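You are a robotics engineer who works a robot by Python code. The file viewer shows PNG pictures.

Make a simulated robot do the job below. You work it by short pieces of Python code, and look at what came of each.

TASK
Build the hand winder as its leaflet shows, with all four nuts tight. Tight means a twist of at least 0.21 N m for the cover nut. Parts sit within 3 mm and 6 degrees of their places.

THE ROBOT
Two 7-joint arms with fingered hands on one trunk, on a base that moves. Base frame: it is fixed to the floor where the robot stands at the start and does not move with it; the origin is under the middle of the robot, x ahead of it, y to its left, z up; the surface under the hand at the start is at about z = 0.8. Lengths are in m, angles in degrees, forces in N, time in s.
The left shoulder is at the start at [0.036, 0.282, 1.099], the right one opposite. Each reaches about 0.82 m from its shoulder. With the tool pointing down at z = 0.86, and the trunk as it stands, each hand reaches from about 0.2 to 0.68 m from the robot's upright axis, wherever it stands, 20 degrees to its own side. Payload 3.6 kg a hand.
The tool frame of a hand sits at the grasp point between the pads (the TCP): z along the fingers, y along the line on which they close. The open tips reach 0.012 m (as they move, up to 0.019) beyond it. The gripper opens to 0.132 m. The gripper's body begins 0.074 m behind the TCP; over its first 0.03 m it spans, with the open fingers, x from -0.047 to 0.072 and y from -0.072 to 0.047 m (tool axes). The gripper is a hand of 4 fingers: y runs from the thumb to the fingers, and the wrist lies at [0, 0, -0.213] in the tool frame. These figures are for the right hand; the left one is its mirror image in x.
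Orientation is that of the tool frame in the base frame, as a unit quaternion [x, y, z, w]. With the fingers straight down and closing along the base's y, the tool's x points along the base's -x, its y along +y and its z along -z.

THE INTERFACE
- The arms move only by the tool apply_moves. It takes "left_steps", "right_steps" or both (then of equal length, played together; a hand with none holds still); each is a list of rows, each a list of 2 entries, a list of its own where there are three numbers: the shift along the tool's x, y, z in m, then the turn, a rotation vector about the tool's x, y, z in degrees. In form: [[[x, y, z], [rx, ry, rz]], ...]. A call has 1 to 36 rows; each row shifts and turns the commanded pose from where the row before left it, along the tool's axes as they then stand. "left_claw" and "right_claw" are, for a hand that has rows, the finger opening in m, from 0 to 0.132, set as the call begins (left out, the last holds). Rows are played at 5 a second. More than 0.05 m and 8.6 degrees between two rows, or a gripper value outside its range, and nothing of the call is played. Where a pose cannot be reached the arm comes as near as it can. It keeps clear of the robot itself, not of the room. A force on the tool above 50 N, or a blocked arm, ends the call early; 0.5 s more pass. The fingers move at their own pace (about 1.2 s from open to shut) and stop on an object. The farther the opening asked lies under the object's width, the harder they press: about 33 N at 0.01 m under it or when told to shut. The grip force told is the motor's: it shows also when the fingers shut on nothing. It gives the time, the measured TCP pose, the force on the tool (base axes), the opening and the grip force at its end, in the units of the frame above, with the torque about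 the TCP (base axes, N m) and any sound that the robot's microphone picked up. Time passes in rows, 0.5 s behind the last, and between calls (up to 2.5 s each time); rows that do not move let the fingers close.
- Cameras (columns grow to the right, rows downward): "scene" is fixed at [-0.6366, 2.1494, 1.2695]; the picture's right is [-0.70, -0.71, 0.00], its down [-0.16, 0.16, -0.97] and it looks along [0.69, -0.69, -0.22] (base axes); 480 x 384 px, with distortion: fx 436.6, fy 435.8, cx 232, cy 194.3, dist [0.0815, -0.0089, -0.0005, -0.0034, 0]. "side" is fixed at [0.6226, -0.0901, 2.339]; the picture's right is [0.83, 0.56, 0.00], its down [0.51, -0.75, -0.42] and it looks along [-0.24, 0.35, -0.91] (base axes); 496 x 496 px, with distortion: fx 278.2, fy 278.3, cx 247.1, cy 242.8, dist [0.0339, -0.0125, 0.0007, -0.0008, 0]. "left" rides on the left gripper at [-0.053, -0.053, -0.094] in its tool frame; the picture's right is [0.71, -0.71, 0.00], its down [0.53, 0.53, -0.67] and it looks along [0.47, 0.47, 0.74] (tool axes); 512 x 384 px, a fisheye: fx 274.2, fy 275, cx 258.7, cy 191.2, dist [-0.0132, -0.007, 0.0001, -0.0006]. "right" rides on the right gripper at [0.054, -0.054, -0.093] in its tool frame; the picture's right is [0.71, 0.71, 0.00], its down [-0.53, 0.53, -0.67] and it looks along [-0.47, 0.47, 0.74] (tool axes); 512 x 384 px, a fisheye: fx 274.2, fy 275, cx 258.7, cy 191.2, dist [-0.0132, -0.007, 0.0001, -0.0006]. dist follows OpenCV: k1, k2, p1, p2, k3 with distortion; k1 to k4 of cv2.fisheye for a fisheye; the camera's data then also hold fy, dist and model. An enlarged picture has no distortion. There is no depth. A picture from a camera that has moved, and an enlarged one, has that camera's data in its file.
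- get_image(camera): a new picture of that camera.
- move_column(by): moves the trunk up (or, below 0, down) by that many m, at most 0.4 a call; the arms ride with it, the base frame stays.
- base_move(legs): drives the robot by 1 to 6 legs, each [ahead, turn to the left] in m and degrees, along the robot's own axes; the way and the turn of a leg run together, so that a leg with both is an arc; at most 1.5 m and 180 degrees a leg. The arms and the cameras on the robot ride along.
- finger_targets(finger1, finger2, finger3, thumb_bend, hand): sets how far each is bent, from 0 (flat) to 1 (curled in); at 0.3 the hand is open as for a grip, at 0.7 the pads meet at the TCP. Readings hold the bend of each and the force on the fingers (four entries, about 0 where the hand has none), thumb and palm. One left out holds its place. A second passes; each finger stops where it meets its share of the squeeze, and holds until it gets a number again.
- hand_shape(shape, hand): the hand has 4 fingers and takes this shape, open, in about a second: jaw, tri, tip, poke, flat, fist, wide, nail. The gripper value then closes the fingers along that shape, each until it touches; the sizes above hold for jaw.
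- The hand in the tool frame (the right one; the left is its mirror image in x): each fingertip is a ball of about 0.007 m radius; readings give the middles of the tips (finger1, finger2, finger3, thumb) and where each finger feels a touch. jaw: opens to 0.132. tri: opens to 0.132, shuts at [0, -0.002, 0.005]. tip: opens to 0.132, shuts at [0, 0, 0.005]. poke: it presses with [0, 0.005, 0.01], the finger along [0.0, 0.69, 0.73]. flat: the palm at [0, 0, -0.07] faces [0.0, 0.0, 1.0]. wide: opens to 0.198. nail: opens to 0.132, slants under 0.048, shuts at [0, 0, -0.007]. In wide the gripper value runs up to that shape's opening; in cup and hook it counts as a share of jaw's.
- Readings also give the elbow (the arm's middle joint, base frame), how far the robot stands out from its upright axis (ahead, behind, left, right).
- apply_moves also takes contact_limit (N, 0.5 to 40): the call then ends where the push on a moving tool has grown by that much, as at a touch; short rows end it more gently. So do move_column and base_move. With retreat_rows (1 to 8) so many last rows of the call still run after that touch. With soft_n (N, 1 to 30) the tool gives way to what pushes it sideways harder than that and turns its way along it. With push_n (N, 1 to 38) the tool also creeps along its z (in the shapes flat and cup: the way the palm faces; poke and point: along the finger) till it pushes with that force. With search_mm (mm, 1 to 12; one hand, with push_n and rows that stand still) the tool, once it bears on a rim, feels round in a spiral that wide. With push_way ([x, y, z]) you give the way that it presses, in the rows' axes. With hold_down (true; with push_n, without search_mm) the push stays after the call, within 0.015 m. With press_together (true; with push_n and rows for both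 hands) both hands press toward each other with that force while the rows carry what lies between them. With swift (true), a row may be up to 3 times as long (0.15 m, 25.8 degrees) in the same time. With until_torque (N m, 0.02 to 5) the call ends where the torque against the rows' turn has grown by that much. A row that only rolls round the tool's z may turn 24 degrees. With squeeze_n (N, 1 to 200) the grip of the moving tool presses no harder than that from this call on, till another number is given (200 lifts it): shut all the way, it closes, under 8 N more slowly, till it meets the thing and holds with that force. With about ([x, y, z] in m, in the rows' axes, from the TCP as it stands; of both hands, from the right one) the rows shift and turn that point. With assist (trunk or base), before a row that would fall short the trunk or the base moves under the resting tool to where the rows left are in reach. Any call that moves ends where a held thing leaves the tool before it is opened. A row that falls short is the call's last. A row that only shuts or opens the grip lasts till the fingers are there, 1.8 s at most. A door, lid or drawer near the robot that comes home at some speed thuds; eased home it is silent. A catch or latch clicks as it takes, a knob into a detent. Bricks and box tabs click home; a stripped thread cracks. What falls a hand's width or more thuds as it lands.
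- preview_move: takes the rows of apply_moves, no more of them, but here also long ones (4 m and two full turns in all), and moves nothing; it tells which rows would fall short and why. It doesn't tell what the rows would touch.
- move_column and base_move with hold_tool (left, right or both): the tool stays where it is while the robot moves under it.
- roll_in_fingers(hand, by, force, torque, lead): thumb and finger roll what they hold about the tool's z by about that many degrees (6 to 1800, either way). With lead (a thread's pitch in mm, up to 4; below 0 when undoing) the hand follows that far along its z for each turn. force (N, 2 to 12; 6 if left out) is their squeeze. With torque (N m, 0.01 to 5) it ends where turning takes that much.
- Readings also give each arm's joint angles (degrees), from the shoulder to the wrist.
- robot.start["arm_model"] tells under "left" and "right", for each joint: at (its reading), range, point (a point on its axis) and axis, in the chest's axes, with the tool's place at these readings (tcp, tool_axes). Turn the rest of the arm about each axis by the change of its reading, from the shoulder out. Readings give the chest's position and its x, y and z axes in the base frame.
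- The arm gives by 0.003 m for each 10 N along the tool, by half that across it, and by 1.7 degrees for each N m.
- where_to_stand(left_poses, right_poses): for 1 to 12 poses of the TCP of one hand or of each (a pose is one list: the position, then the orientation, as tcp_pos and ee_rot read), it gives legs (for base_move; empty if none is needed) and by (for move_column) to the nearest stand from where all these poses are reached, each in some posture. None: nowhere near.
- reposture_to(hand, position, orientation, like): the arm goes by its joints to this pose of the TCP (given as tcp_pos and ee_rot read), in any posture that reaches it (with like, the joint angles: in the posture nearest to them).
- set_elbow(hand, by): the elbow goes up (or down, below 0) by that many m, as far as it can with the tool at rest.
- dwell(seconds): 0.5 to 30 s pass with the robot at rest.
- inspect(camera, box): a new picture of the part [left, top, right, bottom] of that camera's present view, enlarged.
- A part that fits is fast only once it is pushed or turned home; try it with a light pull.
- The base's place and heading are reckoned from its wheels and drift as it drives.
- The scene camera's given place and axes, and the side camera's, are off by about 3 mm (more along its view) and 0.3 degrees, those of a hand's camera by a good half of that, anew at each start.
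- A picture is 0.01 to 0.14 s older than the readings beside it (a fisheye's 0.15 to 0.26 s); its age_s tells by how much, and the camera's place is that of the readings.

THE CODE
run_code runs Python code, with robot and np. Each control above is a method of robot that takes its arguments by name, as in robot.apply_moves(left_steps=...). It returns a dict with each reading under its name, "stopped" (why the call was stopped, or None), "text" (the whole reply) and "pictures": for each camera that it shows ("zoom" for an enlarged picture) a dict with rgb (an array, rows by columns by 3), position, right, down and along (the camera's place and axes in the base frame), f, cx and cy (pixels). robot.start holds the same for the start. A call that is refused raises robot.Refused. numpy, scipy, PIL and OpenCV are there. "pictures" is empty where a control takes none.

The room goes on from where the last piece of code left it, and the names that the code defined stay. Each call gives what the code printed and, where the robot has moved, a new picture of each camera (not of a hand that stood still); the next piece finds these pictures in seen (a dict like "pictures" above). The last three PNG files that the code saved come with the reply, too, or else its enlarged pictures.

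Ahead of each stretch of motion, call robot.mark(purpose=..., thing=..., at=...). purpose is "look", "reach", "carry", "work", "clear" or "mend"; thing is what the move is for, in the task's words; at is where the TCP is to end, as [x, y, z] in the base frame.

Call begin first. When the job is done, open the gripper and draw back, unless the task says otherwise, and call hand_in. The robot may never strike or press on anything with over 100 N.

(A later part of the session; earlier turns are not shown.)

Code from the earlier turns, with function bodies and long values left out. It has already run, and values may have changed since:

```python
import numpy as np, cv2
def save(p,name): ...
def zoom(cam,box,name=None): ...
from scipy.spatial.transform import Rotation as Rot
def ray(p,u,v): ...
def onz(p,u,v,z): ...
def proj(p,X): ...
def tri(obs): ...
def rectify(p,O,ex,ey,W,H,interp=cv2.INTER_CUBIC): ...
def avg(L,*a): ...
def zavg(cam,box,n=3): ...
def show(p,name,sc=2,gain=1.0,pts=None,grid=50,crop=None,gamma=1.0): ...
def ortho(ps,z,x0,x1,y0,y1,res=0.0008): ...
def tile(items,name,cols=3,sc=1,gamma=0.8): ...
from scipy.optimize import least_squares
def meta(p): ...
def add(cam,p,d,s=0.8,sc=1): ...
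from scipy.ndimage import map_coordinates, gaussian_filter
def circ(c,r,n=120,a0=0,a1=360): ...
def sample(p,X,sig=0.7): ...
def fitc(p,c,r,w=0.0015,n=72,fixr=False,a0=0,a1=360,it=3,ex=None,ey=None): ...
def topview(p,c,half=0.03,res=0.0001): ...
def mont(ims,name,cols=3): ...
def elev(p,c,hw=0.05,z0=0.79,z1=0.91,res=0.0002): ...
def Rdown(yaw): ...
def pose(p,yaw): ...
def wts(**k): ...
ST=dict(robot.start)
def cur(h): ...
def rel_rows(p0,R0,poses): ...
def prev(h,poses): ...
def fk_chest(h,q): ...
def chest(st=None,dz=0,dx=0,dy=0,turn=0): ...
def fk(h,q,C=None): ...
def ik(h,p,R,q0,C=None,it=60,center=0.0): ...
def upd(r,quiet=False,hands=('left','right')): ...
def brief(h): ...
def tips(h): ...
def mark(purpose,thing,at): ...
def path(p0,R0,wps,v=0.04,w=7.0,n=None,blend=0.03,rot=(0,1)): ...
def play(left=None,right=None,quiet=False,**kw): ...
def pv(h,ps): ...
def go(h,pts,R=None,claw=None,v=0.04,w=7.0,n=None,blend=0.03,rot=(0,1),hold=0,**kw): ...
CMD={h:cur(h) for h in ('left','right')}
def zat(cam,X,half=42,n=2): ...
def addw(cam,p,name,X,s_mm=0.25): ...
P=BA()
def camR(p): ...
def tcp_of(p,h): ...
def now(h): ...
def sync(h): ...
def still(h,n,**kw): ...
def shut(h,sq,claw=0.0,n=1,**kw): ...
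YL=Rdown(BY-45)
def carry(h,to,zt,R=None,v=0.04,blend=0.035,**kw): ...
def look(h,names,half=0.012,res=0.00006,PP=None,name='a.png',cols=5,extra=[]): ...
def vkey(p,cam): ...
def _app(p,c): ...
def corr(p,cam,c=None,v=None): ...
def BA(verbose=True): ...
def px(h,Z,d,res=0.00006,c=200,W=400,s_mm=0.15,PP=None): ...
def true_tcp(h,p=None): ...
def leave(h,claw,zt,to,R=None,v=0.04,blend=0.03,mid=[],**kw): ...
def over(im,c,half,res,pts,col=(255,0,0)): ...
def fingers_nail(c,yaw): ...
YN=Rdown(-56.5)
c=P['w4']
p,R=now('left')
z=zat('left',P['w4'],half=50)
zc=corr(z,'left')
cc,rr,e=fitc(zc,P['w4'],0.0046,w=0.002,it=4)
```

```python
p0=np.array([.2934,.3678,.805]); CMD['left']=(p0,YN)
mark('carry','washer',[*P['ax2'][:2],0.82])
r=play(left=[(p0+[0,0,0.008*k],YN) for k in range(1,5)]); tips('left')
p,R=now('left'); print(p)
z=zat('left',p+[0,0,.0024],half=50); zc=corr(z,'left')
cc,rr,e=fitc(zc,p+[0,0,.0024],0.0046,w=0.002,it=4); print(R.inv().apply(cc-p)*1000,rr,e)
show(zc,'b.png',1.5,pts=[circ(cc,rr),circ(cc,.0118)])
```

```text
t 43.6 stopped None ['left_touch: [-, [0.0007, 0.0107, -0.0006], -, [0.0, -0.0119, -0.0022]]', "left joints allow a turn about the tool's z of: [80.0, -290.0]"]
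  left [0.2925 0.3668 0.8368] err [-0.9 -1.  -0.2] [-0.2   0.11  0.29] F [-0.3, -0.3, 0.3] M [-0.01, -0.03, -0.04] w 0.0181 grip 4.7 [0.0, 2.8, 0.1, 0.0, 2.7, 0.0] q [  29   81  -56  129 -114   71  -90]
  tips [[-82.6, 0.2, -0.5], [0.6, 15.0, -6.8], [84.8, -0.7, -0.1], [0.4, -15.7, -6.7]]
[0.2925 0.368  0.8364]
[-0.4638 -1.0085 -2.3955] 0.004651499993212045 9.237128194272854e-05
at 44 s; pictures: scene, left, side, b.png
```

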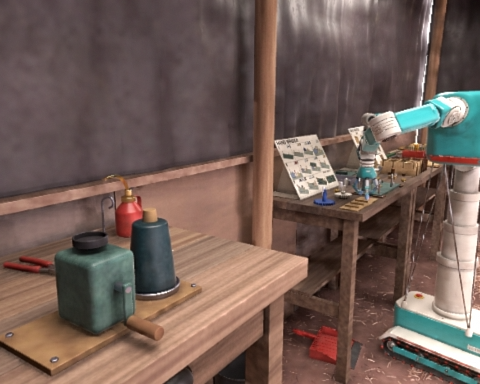

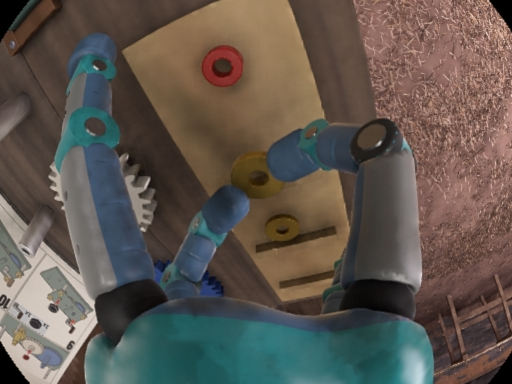

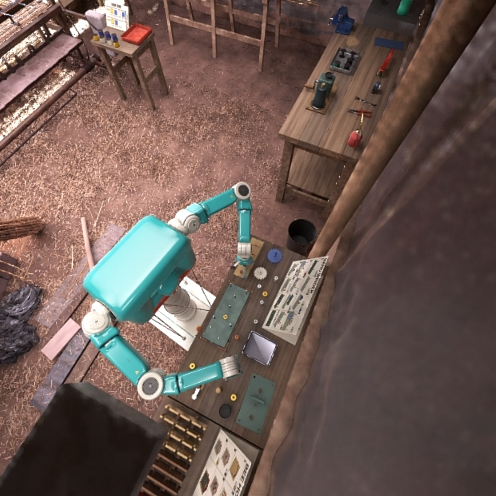

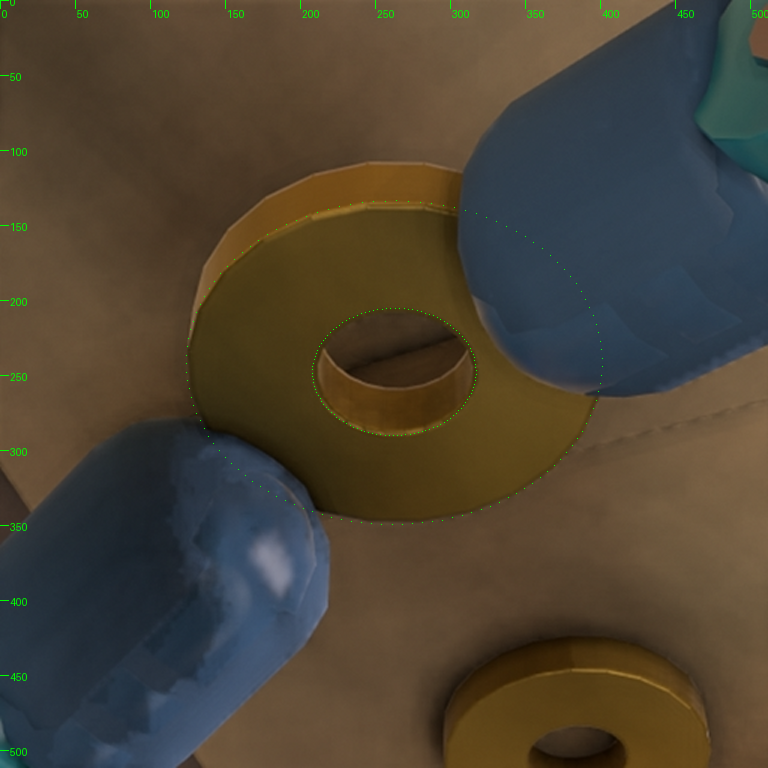

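```python
Y2=Rdown(-21)
t=np.array([*P['ax2'][:2],0.897])
carry('left',t,0.912,Y2,v=0.035); tips('left')
p,R=now('left'); print(p,(p-CMD['left'][0])*1000,(R*CMD['left'][1].inv()).as_rotvec(degrees=True))
zw=zat('left',p+[0,0,.001]); zc=corr(zw,'left')
for d in (0,.001,.002):
    c,rr,e=fitc(zc,p+[0,0,d],0.0046,w=0.0015); c2,r2,e2=fitc(zc,c,0.0118,w=0.0007); print(R.inv().apply(c-p)*1000,rr,r2,e2)
Z=look('left',['ax2','ax3','ax1','stD','stC','stA'],extra=[topview(zc,c,0.015,0.000075)],cols=4)
```

```text
t 46.5 stopped None ['left_touch: [-, [-0.0006, 0.0101, -0.0012], -, [-0.0003, -0.0117, 0.0]]', "left joints allow a turn about the tool's z of: [150.0, -210.0]"]
  left [0.3654 0.1183 0.899 ] err [-0.7 -1.3  2. ] [-0.36 -0.05  0.02] F [0.2, -0.2, -0.1] M [0.0, 0.01, 0.0] w 0.0161 grip 5.6 [0.0, 4.4, 0.0, 0.0, 4.4, 0.1] q [  59   37  -64  114 -111   96  -28]
  tips [[-78.7, 1.3, 1.9], [0.6, 15.0, -6.8], [84.3, -0.4, 0.1], [-0.4, -16.0, -5.9]]
[0.3663 0.1184 0.8991] [ 0.2208 -1.2169  2.1179] [-0.3559  0.0775  0.0354]
[ 0.2037 -0.4352  0.0025] 0.004752684274810111 0.011577391342753339 4.0183465620724504e-05
[-0.3623 -1.0051 -0.9934] 0.004702146360948859 0.011600353933161753 6.460368904196059e-05
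[-0.9293 -1.572  -1.9893] 0.004651814132687266 0.011542526690716313 5.6778629567411486e-05
at 47 s; pictures: scene, left, side, a.png
```

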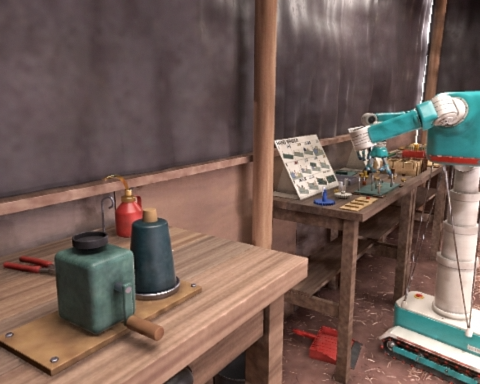

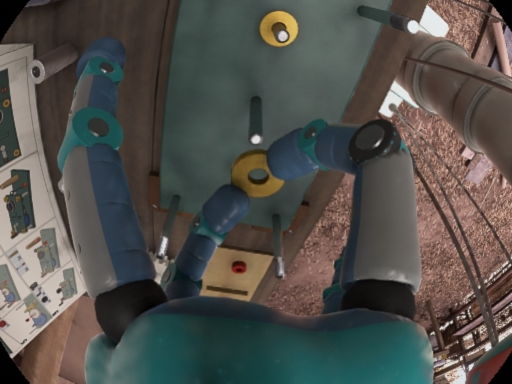

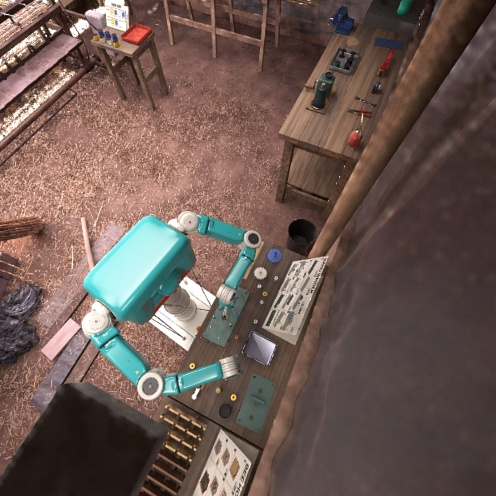

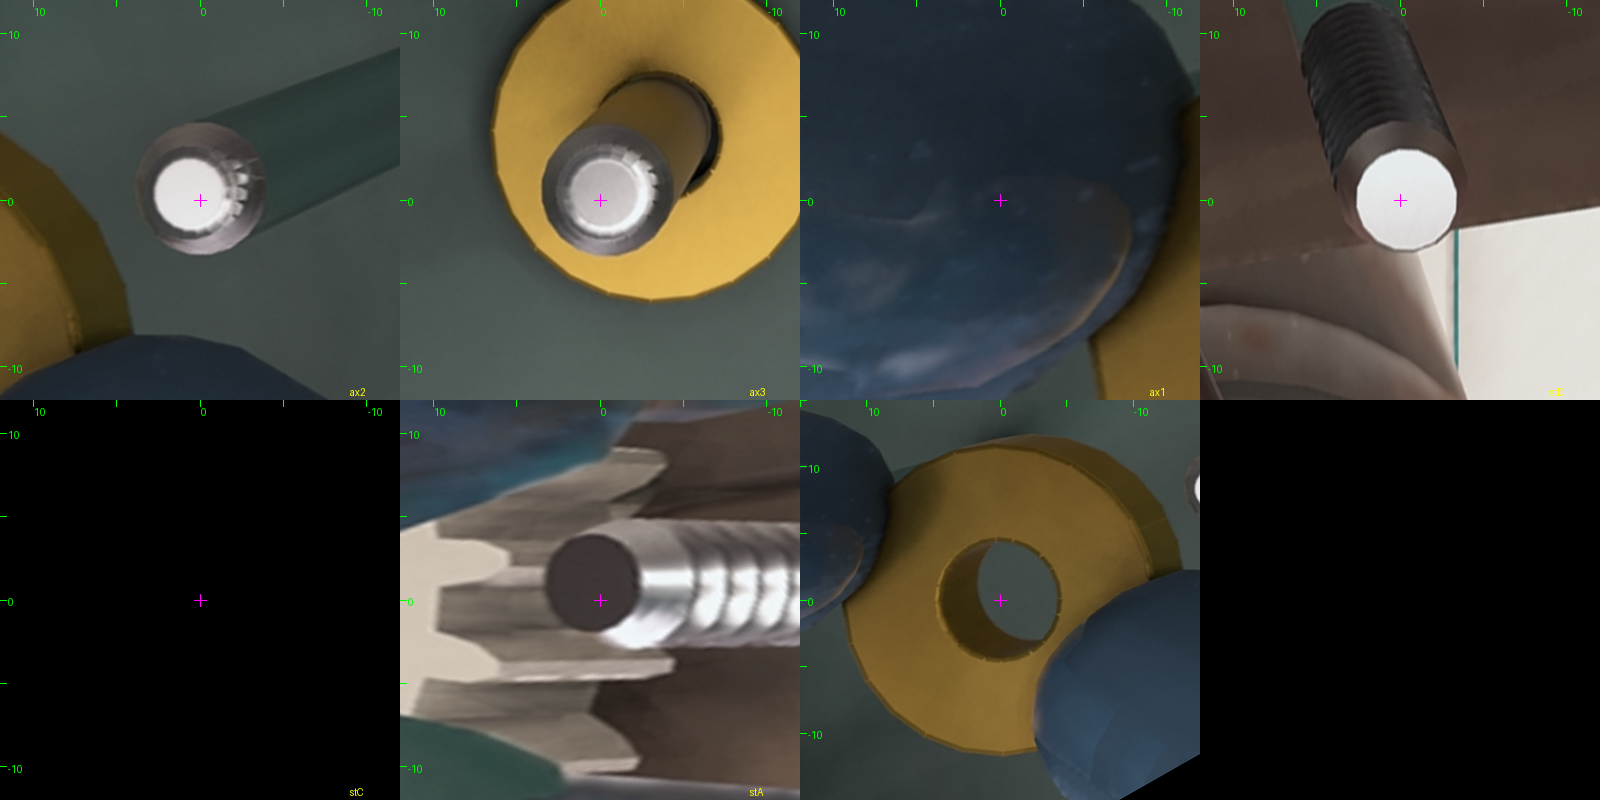

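```python
px('left',Z,dict(ax2=(191,195),ax3=(602,196),stD=(1406,200),stA=(593,583)))
BA(False)
p,R=true_tcp('left'); print(p,(p-CMD['left'][0])*1000,(R*CMD['left'][1].inv()).as_rotvec(degrees=True))
off=Y2.apply([0.0005,-0.00015,0]); t=P['ax2']-off; print((t-p)*1000)
CMD['left']=(p,Y2)
go('left',[[*t[:2],0.876]],Y2,n=3,quiet=True)
r=go('left',[[*t[:2],0.822]],Y2,n=11,contact_limit=2.5); tips('left')
```

```text
[0.366  0.1185 0.8986] [-0.1621 -1.0906  1.5782] [-0.3199  0.0323  0.1237]
[  0.6143   1.4286 -33.1401]
t 48.7 stopped stopped in row 4 (left hand): the force on the tool changed by as much as was asked; the commanded pose now lies on the row's line, as far along as the tool got ['left_touch: [-, [0.0002, 0.01, -0.0008], -, [0.0002, -0.0121, 0.0002]]', "left joints allow a turn about the tool's z of: [150.0, -210.0]", "stopped in row 4 (left hand): the force on the tool changed by as much as was asked; the commanded pose now lies on the row's line, as far along as the tool got"]
  left [0.366  0.1221 0.8695] err [0. 0. 0.] [-0.36 -0.05  0.02] F [-0.1, -0.5, 0.9] M [-0.03, 0.01, 0.0] w 0.0162 grip 4.4 [0.1, 4.1, 0.1, 0.0, 5.4, 0.0] q [  56   37  -66  113 -115   93  -30]
  tips [[-78.7, 1.3, 1.9], [0.6, 13.3, -8.0], [84.3, -0.4, 0.1], [-0.4, -16.0, -5.9]]
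at 49 s; pictures: scene, left, side
```

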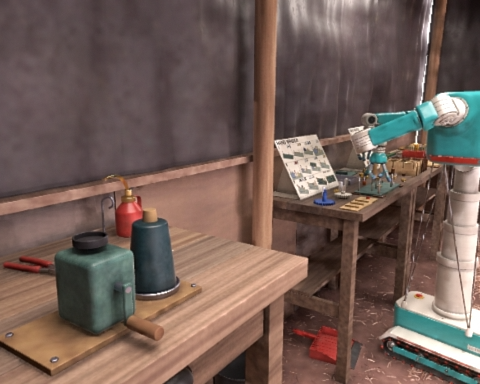

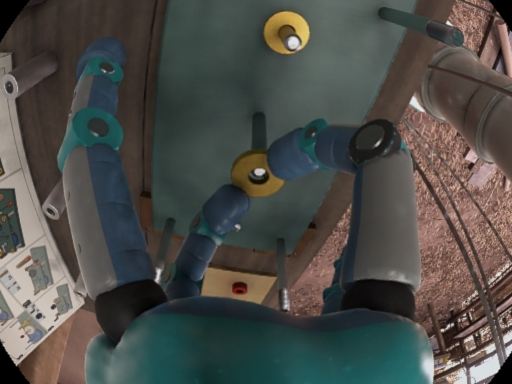

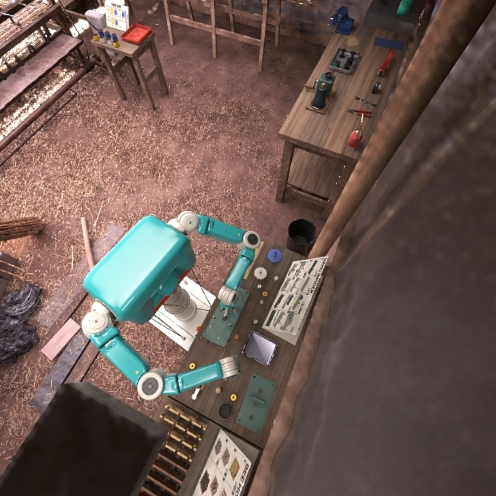

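```python
p,R=now('left'); print(p)
zw=zat('left',p); zc=corr(zw,'left')
c,rr,e=fitc(zc,p+R.apply([.0005,0,.001]),0.0046,w=0.0015); print(c,R.inv().apply(c-p)*1000,rr)
Z=look('left',['ax2','ax3','stD','stA'],name='b.png')
show(zc,'a.png',2,pts=[circ(c,rr),circ(c-[0,0,.0044],rr)])
```

```text
[0.3677 0.1211 0.8691]
[0.3669 0.1217 0.8681] [1.0175 0.2478 0.9965] 0.004657493045256932
at 49 s; pictures: b.png, a.png
```

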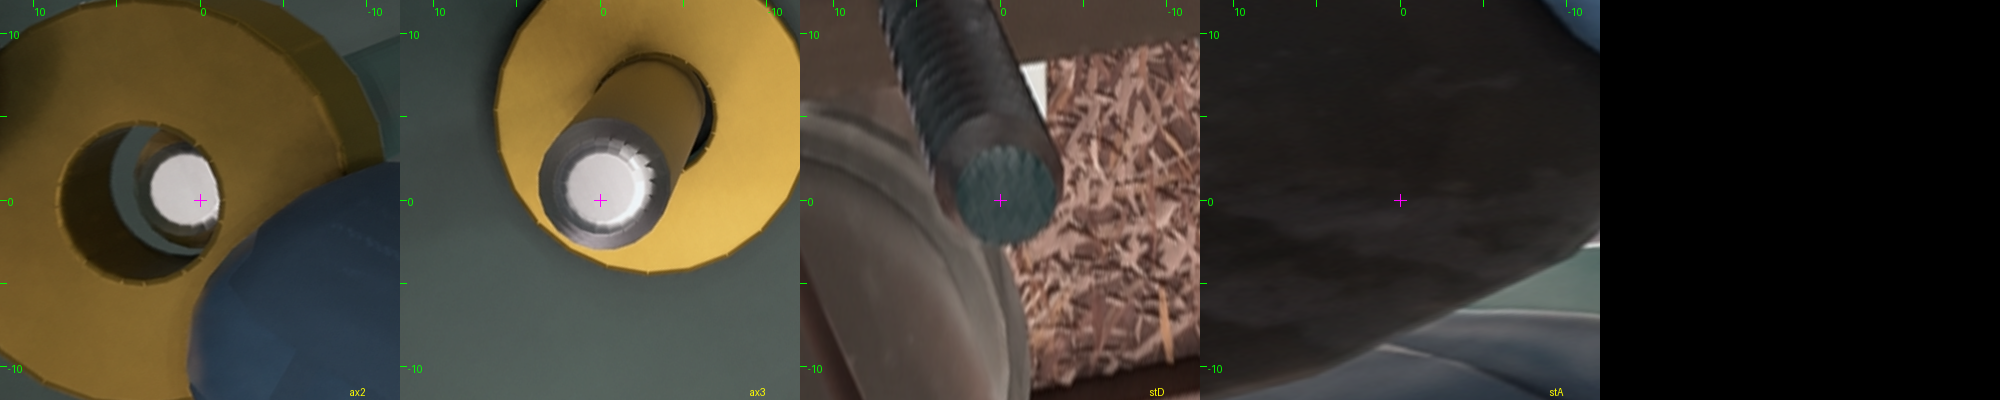

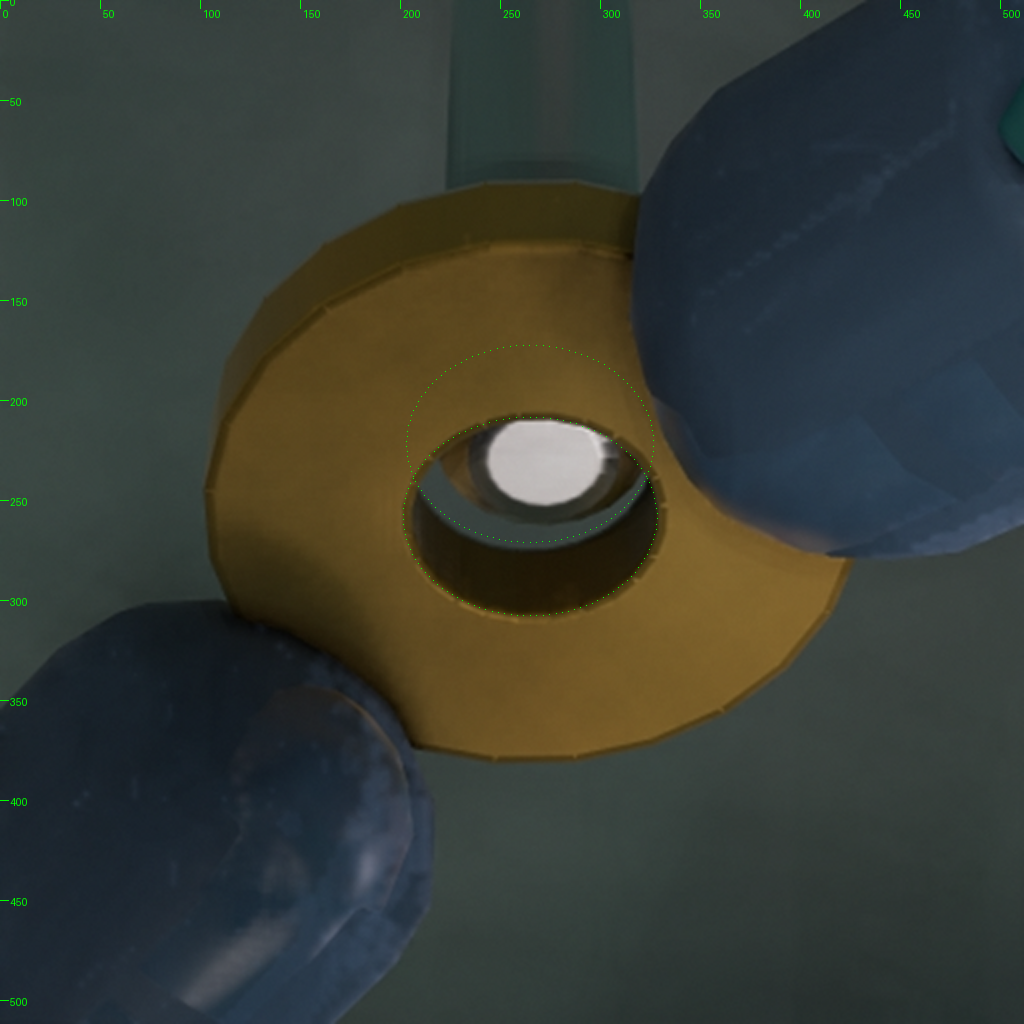

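```python
p0=np.array([0.3663,0.1210,0.8690]); CMD['left']=(p0,Y2)
t=p0+[0.0003,-0.0008,0]
ps=[(np.array([*t[:2],0.868]),Y2)]+[(np.array([*t[:2],z]),Y2) for z in np.linspace(0.868,0.822,11)[1:]]
r=play(left=ps,contact_limit=4); tips('left')
```

```text
t 51.3 stopped None ['left_touch: [-, [-0.0004, 0.0106, 0.0001], -, [0.0005, -0.011, -0.0009]]', "left joints allow a turn about the tool's z of: [150.0, -230.0]"]
  left [0.3677 0.1197 0.8225] err [ 1.1 -0.5  0.5] [-0.23  0.04  0.13] F [0.7, -0.4, -0.4] M [0.0, 0.02, 0.01] w 0.0156 grip 5.1 [0.0, 4.8, 0.0, 0.0, 4.9, 0.0] q [  53   35  -70  108 -120   89  -32]
  tips [[-78.7, 1.3, 1.9], [0.9, 15.0, -5.8], [84.3, -0.4, 0.1], [-0.2, -14.9, -7.3]]
at 51 s; pictures: scene, left, side
```

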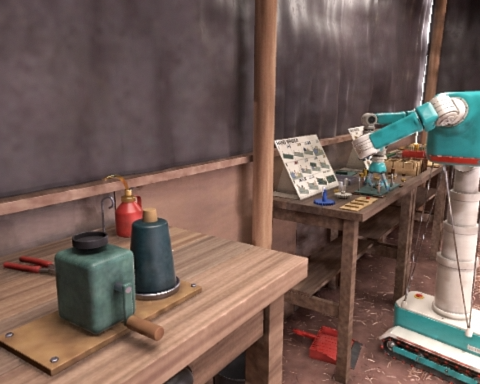

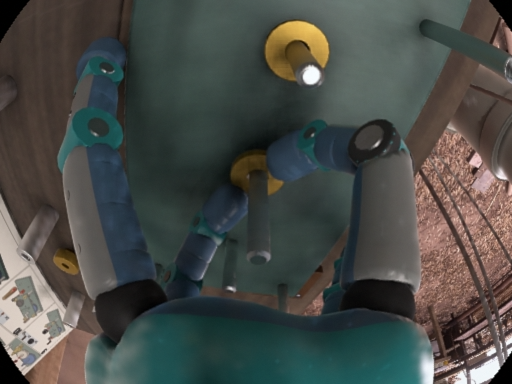

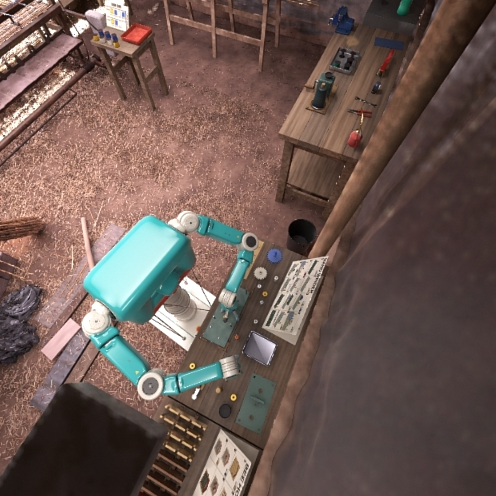

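```python
mark('clear','washer',[*CMD['left'][0][:2],0.912])
r=still('left',1,left_claw=0.034,squeeze_n=8,quiet=True)
YN=Rdown(-79); c=P['w2']
mark('reach','washer',[*c[:2],0.805])
carry('left',np.array([*c[:2],0.822]),0.912,YN); tips('left')
p,R=now('left'); print(p,(p-CMD['left'][0])*1000,(R*CMD['left'][1].inv()).as_rotvec(degrees=True))
z=zat('left',c,half=60); zc=corr(z,'left')
cc,rr,e=fitc(zc,c,0.0046,w=0.002,it=4); c2,r2,e2=fitc(zc,cc,0.0118,w=0.0007); print((cc-p)*1000,rr,r2,(cc-c)*1000)
show(zc,'b.png',1.5,pts=[circ(cc,rr),np.array([*p[:2],c[2]])])
```

```text
t 56.5 stopped None ["left joints allow a turn about the tool's z of: [50.0, -300.0]"]
  left [0.2897 0.436  0.8213] err [-0.2 -1.7 -0.7] [-0.25  0.06  0.12] F [-0.1, 0.3, -0.3] M [0.03, 0.0, -0.01] w 0.0333 grip 0.0 [0.0, 0.0, 0.1, 0.0, 0.0, 0.0] q [  29   90  -64  122 -109   58 -124]
  tips [[-92.0, 0.0, -5.3], [0.0, 24.3, -6.4], [96.7, 0.4, -9.1], [-0.3, -23.8, -7.5]]
[0.2901 0.4368 0.821 ] [ 0.2221 -0.8253 -1.027 ] [-0.2322  0.1039  0.2352]
[  0.1141  -0.6031 -13.0415] 0.004484074931460902 0.011836253470924528 [ 0.3361 -1.4283  0.    ]
at 57 s; pictures: scene, left, side, b.png
```

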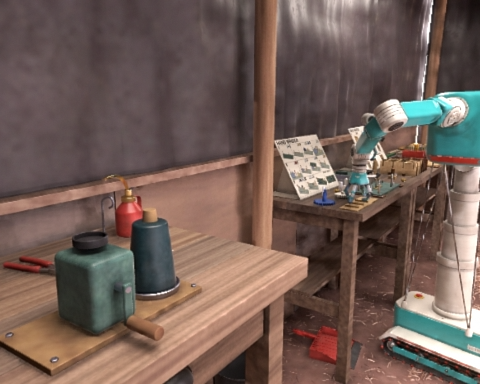

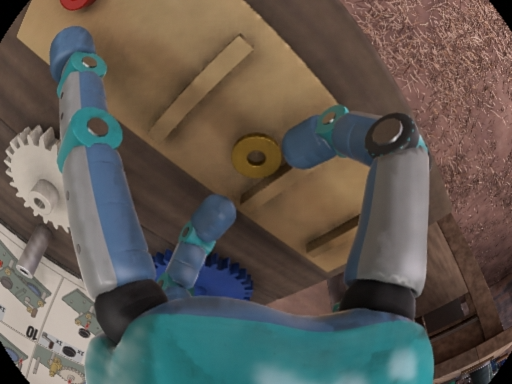

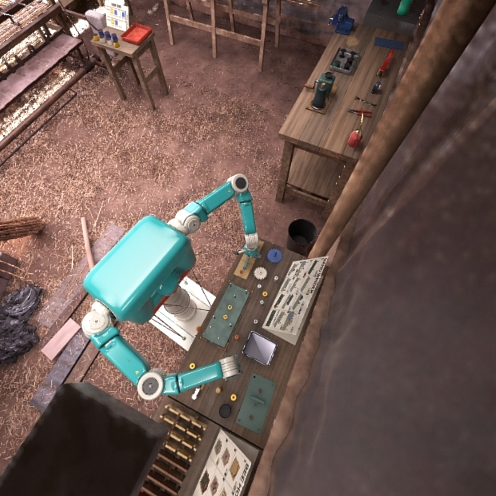

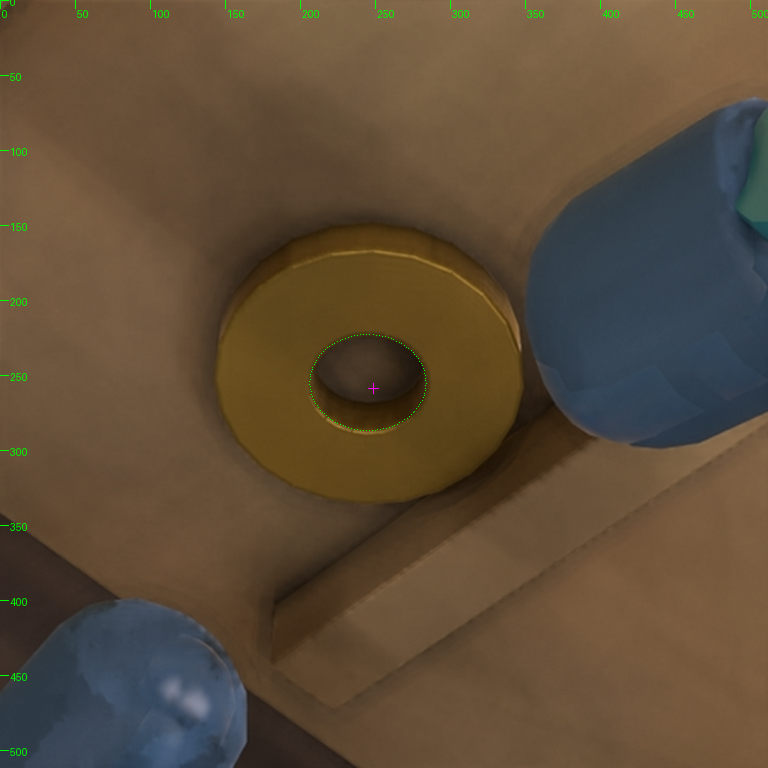

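```python
p0=np.array([.2900,.4376,.8212]); CMD['left']=(p0,YN)
go('left',[[.2901,.4372,0.8085]],YN,n=2,quiet=True)
r=still('left',4,push_n=3)
assert ST['left_ft_force'][2]>0.8 and cur('left')[0][2]<0.8075
r=shut('left',5,n=4,push_n=3)
```

```text
t 58.6 stopped None ['left_mean force: [0.65, 0.31, 1.99]', 'left_touch: [-, [0.0007, 0.0208, -0.0006], -, [0.0006, -0.0223, -0.0001]]', 'right_mean force: [0.16, 0.02, 0.2]', "left joints allow a turn about the tool's z of: [50.0, -340.0]"]
  left [0.2894 0.4371 0.806 ] err [0. 0. 0.] [-0.32 -0.03  0.12] F [0.5, 0.2, 3.7] M [0.01, -0.07, 0.02] w 0.0344 grip 0.0 [0.1, 2.2, 0.1, 0.1, 1.1, 0.0] q [  28   88  -64  120 -111   57 -124]
t 59.9 stopped None ['left_mean force: [0.37, 0.27, 3.1]', 'left_touch: [[-0.0918, 0.0001, -0.0014], [0.0008, 0.0113, -0.0049], [0.0933, 0.0003, -0.0016], [0.0007, -0.0135, -0.0051]]', 'right_mean force: [0.2, 0.13, -0.22]', "left joints allow a turn about the tool's z of: [50.0, -340.0]"]
  left [0.2896 0.437  0.8059] err [0. 0. 0.] [-0.25  0.06  0.12] F [-0.6, 0.9, 4.5] M [0.02, 0.0, 0.02] w 0.0214 grip 5.4 [1.2, 3.7, 1.4, 0.0, 3.4, 0.1] q [  28   88  -64  120 -111   57 -124]
  tips [[-92.2, 0.4, -5.7], [0.6, 15.8, -7.1], [93.3, -0.8, -6.4], [0.2, -16.5, -8.1]]
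at 60 s; pictures: scene, left, side
```

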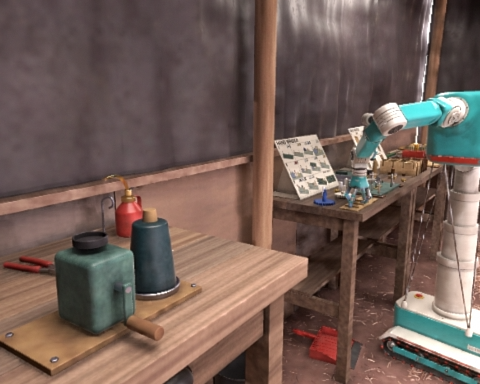

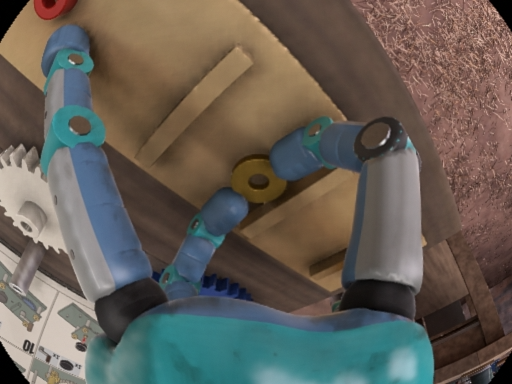

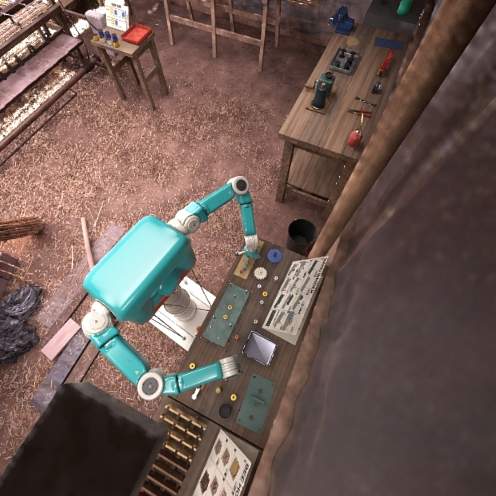

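```python
p0=np.array([.2898,.4371,.8055]); CMD['left']=(p0,YN)
Y1=Rdown(-11); t=np.array([*P['ax1'][:2],0.880])
mark('carry','washer',[*t[:2],0.822])
lift=[(p0+[0,0,0.008*k],YN) for k in range(1,4)]
ps=lift+path(*lift[-1],([[*p0[:2],.912],[*t[:2],.912],t],Y1),v=0.035,w=8.0,blend=0.03,rot=(0.1,0.85))
pv('left',ps)
r=play(left=ps); tips('left')
p,R=now('left'); print(p,(p-CMD['left'][0])*1000,(R*CMD['left'][1].inv()).as_rotvec(degrees=True))
zw=zat('left',p+[0,0,.001]); zc=corr(zw,'left')
for d in (-.001,0,.001,.002):
    c,rr,e=fitc(zc,p+[0,0,d],0.0046,w=0.0015); c2,r2,e2=fitc(zc,c,0.0118,w=0.0007); print(R.inv().apply(c-p)*1000,rr,r2,e2)
Z=look('left',['ax1','ax2','stB','stA'],extra=[topview(zc,c,0.015,0.000075)],cols=5)
```

```text
every row is in reach
t 64.2 stopped None ['left_touch: [-, [-0.0011, 0.0113, -0.0007], -, [0.0024, -0.0133, -0.0009]]', "left joints allow a turn about the tool's z of: [150.0, -200.0]"]
  left [0.3572 0.1817 0.8794] err [ 0.9 -0.2 -0.6] [-0.35 -0.08 -0.14] F [-0.3, 0.2, 0.8] M [-0.04, -0.01, -0.03] w 0.019 grip 5.1 [0.0, 4.0, 0.0, 0.0, 3.9, 0.0] q [  53   48  -63  120 -112   92  -23]
  tips [[-84.5, -0.1, -0.4], [0.3, 15.9, -6.5], [79.3, -0.3, 1.1], [-0.1, -16.8, -7.2]]
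[0.3566 0.1817 0.8779] [ 0.307  -0.2114 -2.0816] [-0.2789  0.0272 -0.1151]
[1.8749 0.8741 0.9949] 0.004833928330594348 0.012077701799084755 5.213989586382815e-05
[ 1.288   0.2885 -0.002 ] 0.004780670047096238 0.011960210256725487 5.106037232428882e-05
[ 0.7076 -0.2851 -0.999 ] 0.004725958112245446 0.011827152725710725 5.432297425797627e-05
[ 0.1307 -0.8625 -1.9959] 0.00467623407254401 0.011772332368356188 0.0001042861560101221
at 64 s; pictures: scene, left, side, a.png
```

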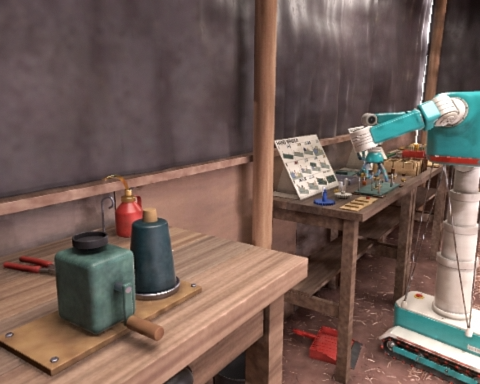

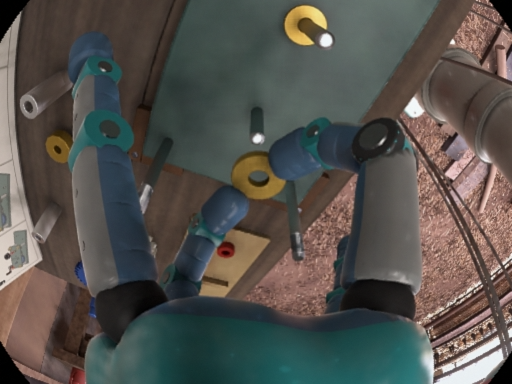

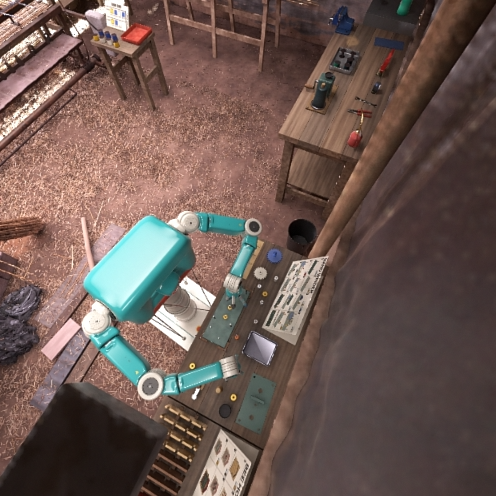

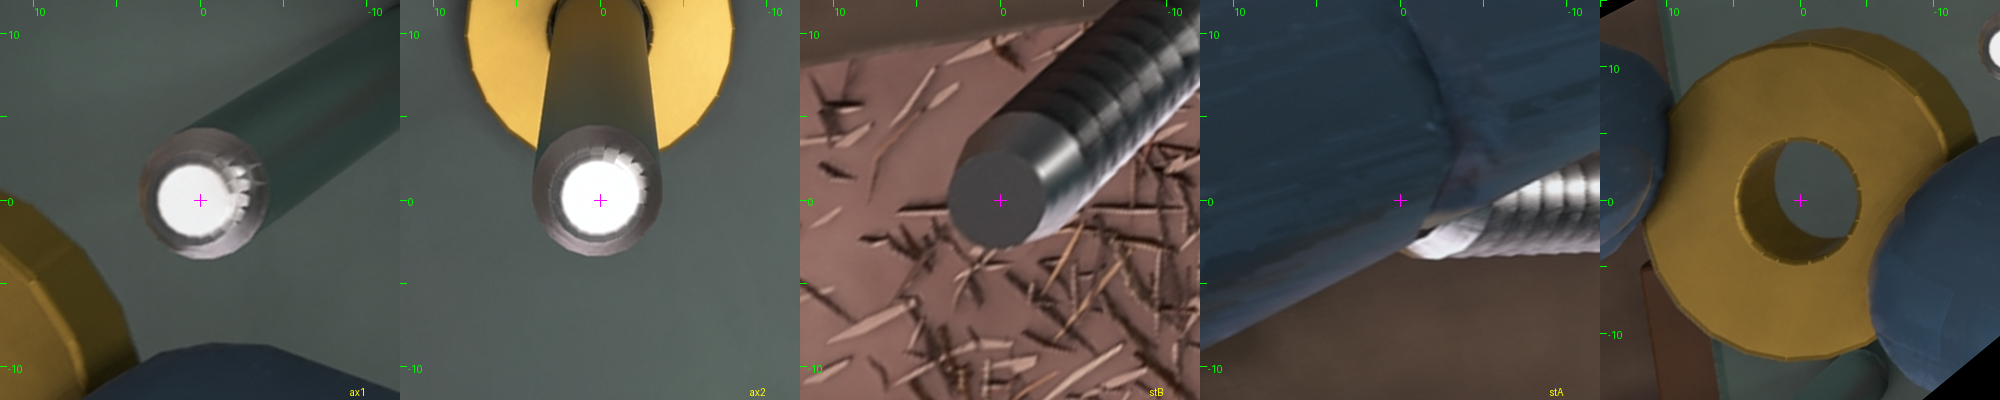

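```python
px('left',Z,dict(ax1=(194,200),ax2=(600,198),stB=(996,200)))
BA(False)
p,R=true_tcp('left'); print(p)
t=P['ax1']-Y1.apply([0.0004,-0.00055,0]); print((t-p)*1000)
t[1]-=0.0002
CMD['left']=(p,Y1)
go('left',[[*t[:2],0.855]],Y1,n=3,quiet=True)
r=go('left',[[*t[:2],0.822]],Y1,n=7,contact_limit=4); tips('left')
```

```text
[0.3565 0.1816 0.8777]
[  0.2119   0.8917 -32.0254]
t 66.9 stopped None ['left_touch: [-, [0.0, 0.0112, -0.0007], -, [0.0016, -0.0142, -0.0012]]', "left joints allow a turn about the tool's z of: [160.0, -220.0]"]
  left [0.3567 0.181  0.823 ] err [ 0.  -1.3  1. ] [-0.35 -0.08 -0.14] F [-0.5, -1.3, -0.2] M [0.0, 0.04, 0.02] w 0.019 grip 5.2 [0.0, 3.8, 0.0, 0.1, 3.9, 0.1] q [  49   46  -67  115 -119   87  -26]
  tips [[-84.5, -0.1, -0.4], [0.3, 15.9, -6.5], [79.3, -0.3, 1.1], [-0.1, -16.8, -7.2]]
at 67 s; pictures: scene, left, side
```

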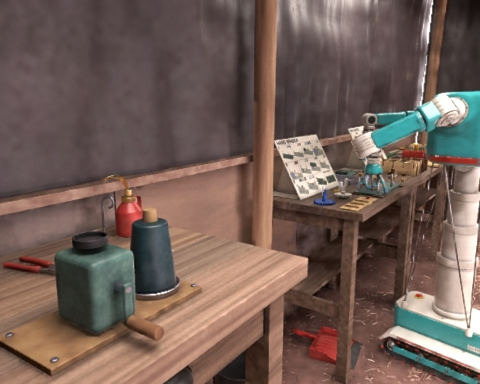

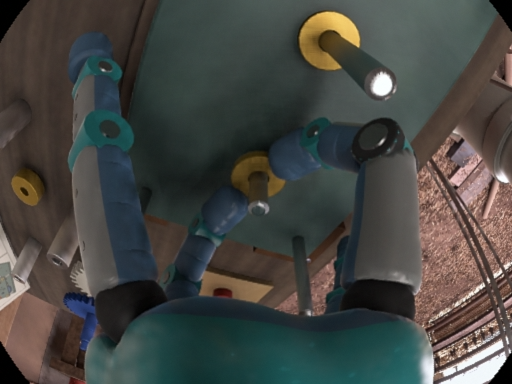

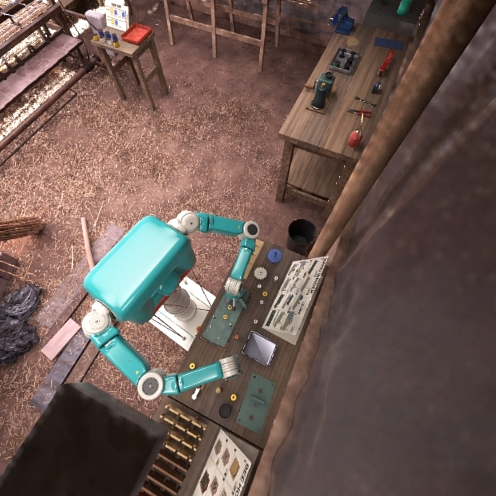

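```python
mark('clear','washer',[*CMD['left'][0][:2],0.912])
r=still('left',1,left_claw=0.034,squeeze_n=20,quiet=True)
c=P['blue']
mark('reach','blue gear',[*c[:2],0.843])
carry('left',np.array([*c[:2],0.905]),0.915,YL)
r=robot.hand_shape(shape='jaw',hand='left'); upd(r,hands=['left']); tips('left')
p,R=now('left'); print(p,(p-CMD['left'][0])*1000,(R*CMD['left'][1].inv()).as_rotvec(degrees=True))
z=zat('left',c); zc=corr(z,'left')
zg=zat('left',[*c[:2],0.81],half=80); zgc=corr(zg,'left')
mont([topview(zc,c,0.015,0.00005),topview(zgc,[*c[:2],0.8097],0.06,0.0002)],'a.png',2)
```

```text
t 71.7 stopped None ["left joints allow a turn about the tool's z of: [60.0, -280.0]"]
  left [0.4046 0.518  0.9057] err [-1.1 -0.   0.7] [-0.29  0.21  0.11] F [-0.8, -0.9, 0.6] M [0.01, 0.0, 0.01] w 0.0343 grip 0.2 [0.0, 0.0, 0.0, 0.0, 0.0, 0.1] q [  39   87  -52   96  -90   74 -108]
t 72.6 stopped None []
  left [0.4042 0.5194 0.9065] err [-1.5  1.4  1.5] [-0.33  0.11 -0.04] F [0.5, -0.1, -0.5] M [-0.01, 0.02, 0.03] w 0.1285 grip 0.0 [0.0, 0.0, 0.1, 0.0, 0.1, 0.1] q [  39   87  -52   95  -90   74 -108]
  tips [[-73.3, -0.4, 4.9], [0.5, 70.8, 5.3], [74.2, 0.0, 5.6], [0.2, -71.3, 6.5]]
[0.4054 0.5188 0.905 ] [-0.2478  0.7239  0.0158] [-0.323   0.1495  0.0166]
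at 73 s; pictures: scene, left, side, a.png
```

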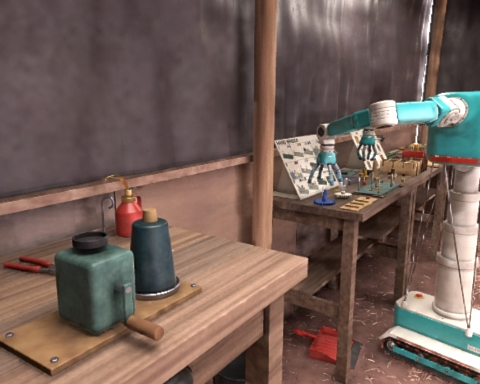

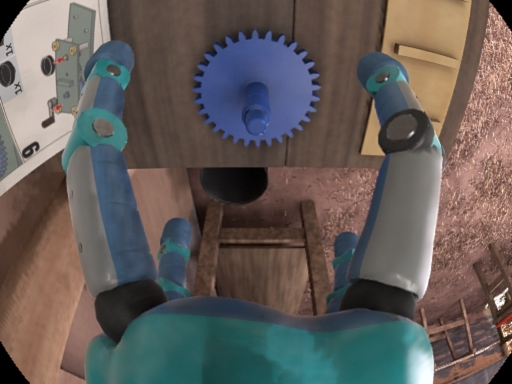

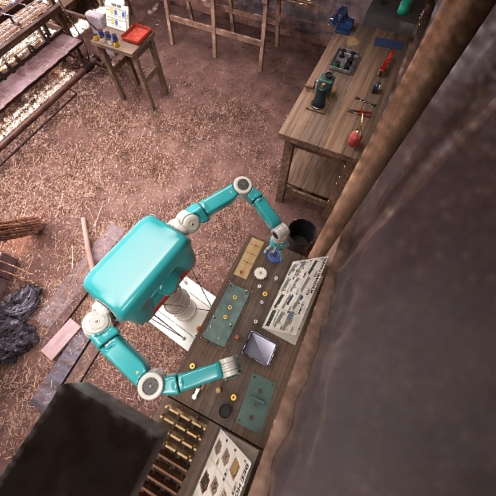

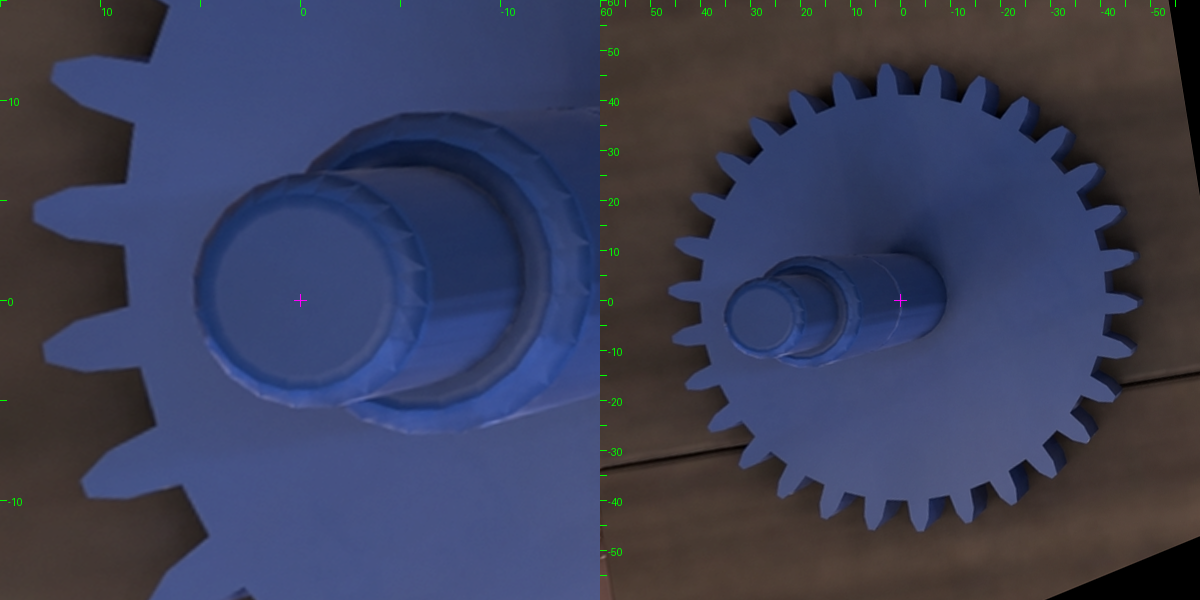

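```python
def gear_outline(N,prof):
    # prof: list of (radius, half width) from root to tip
    pts=[];nr=[]
    for k in range(N):
        a=2*np.pi*k/N; Rz=np.array([[np.cos(a),-np.sin(a),0],[np.sin(a),np.cos(a),0],[0,0,1]])
        for sg in (1,-1):
            for (r0,w0),(r1,w1) in zip(prof[:-1],prof[1:]):
                for f in (0.3,0.7):
                    q=np.array([r0+f*(r1-r0),sg*(w0+f*(w1-w0)),0]); n=np.array([-(w1-w0),sg*(r1-r0),0]); pts.append(Rz@q); nr.append(Rz@n/np.linalg.norm(n))
        pts.append(Rz@[prof[-1][0],0,0]); nr.append(Rz@[1,0,0])
        for f in (0.42,0.58):
            b=a+2*np.pi/N*f; d=np.array([np.cos(b),np.sin(b),0]); pts.append(d*prof[0][0]); nr.append(d)
    return np.array(pts),np.array(nr)
def fit_model(pics,pts,nr,c,rv,free=(0,1,5),w=0.001,it=5,show_name=None):
    x=np.r_[c,rv].astype(float); free=list(free)
    pose=lambda x:(Rot.from_rotvec([x[3],x[4],0])*Rot.from_rotvec([0,0,x[5]]))
    blur=[dict(p,rgb=gaussian_filter(np.asarray(p['rgb'],float),(0.8,0.8,0))) for p in pics]
    for k in range(it):
        R=pose(x);X=R.apply(pts)+x[:3];Nn=R.apply(nr); s=np.linspace(-w,w,41); T=[]
        for p in blur:
            m=proj(p,X[:,None]+s[None,:,None]*Nn[:,None])
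            I=np.stack([map_coordinates(p['rgb'][...,j],[m[...,1],m[...,0]],order=1,cval=np.nan) for j in range(3)],-1)
            g=np.linalg.norm(np.gradient(I,axis=1),axis=-1); ok=~np.isnan(g).any(1); g=np.nan_to_num(g)*np.exp(-0.5*(s/w)**2)
            if ok.sum()<3: continue
            j=g.argmax(1); ok&=g.max(1)>0.3*np.median(g.max(1)[ok]); ok&=(j>0)&(j<40)
            tg=np.cross(Nn,R.apply([0,0,1.])); t2=proj(p,X+tg*1e-4)-proj(p,X); n2=np.stack([-t2[:,1],t2[:,0]],-1); n2/=np.linalg.norm(n2,axis=1,keepdims=True)
            sc=np.abs(((proj(p,X+Nn*1e-4)-proj(p,X))*n2).sum(1))/1e-4
            T.append((p,ok,m[np.arange(len(j)),j],n2,sc))
        def res(y):
            z=x.copy();z[free]=y;X=pose(z).apply(pts)+z[:3]
            return np.concatenate([(((proj(p,X)-uv)*n2).sum(1)/sc)[ok] for p,ok,uv,n2,sc in T])
        so=least_squares(res,x[free],loss='cauchy',f_scale=max(w/8,0.00006),x_scale=[1e-3 if i<3 else 0.02 for i in free]); x[free]=so.x; e=np.median(np.abs(so.fun)); w=max(w*0.75,0.0004)
    if show_name: show(pics[0],show_name,2,pts=[pose(x).apply(pts)+x[:3]],gamma=0.7)
    return x,e
def phase(p,c,r,N):
    t=np.arange(1440)*2*np.pi/1440; I=sample(p,circ(c,r,1440)); I0=np.nanmedian(sample(p,circ(c,r*0.75,200)),0)
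    d=-np.linalg.norm(I-I0,axis=1); d=np.nan_to_num(d-np.nanmean(d)); return np.angle((d*np.exp(1j*N*t)).sum())/N
GB=gear_outline(30,[(.0407,.0021),(.0445,.0018),(.0473,.0006)])
c0=np.array([P['blue'][0]+.0005,P['blue'][1],0.8097]); ph=phase(zgc,c0,0.045,30)
x,e=fit_model([zgc],*GB,c0,[0,0,ph],show_name='a.png'); print(x[:3],np.degrees(x[3:]),e)
x2,e=fit_model([zgc],*GB,x[:3],x[3:],free=range(6)); print(x2[:3],np.degrees(x2[3:]),e)
print(fitc(zc,c+[.0005,0,0],.0044,w=.0006))
```

```text
[0.4061 0.5175 0.8097] [0.     0.     4.3124] 3.503995472924557e-05
[0.4061 0.5177 0.8089] [-0.0522  0.0099  4.3173] 1.9439023006027965e-05
(array([0.4057, 0.5179, 0.8619]), np.float64(0.004582267051403312), np.float64(2.967330652267525e-05))
at 73 s; pictures: a.png
```

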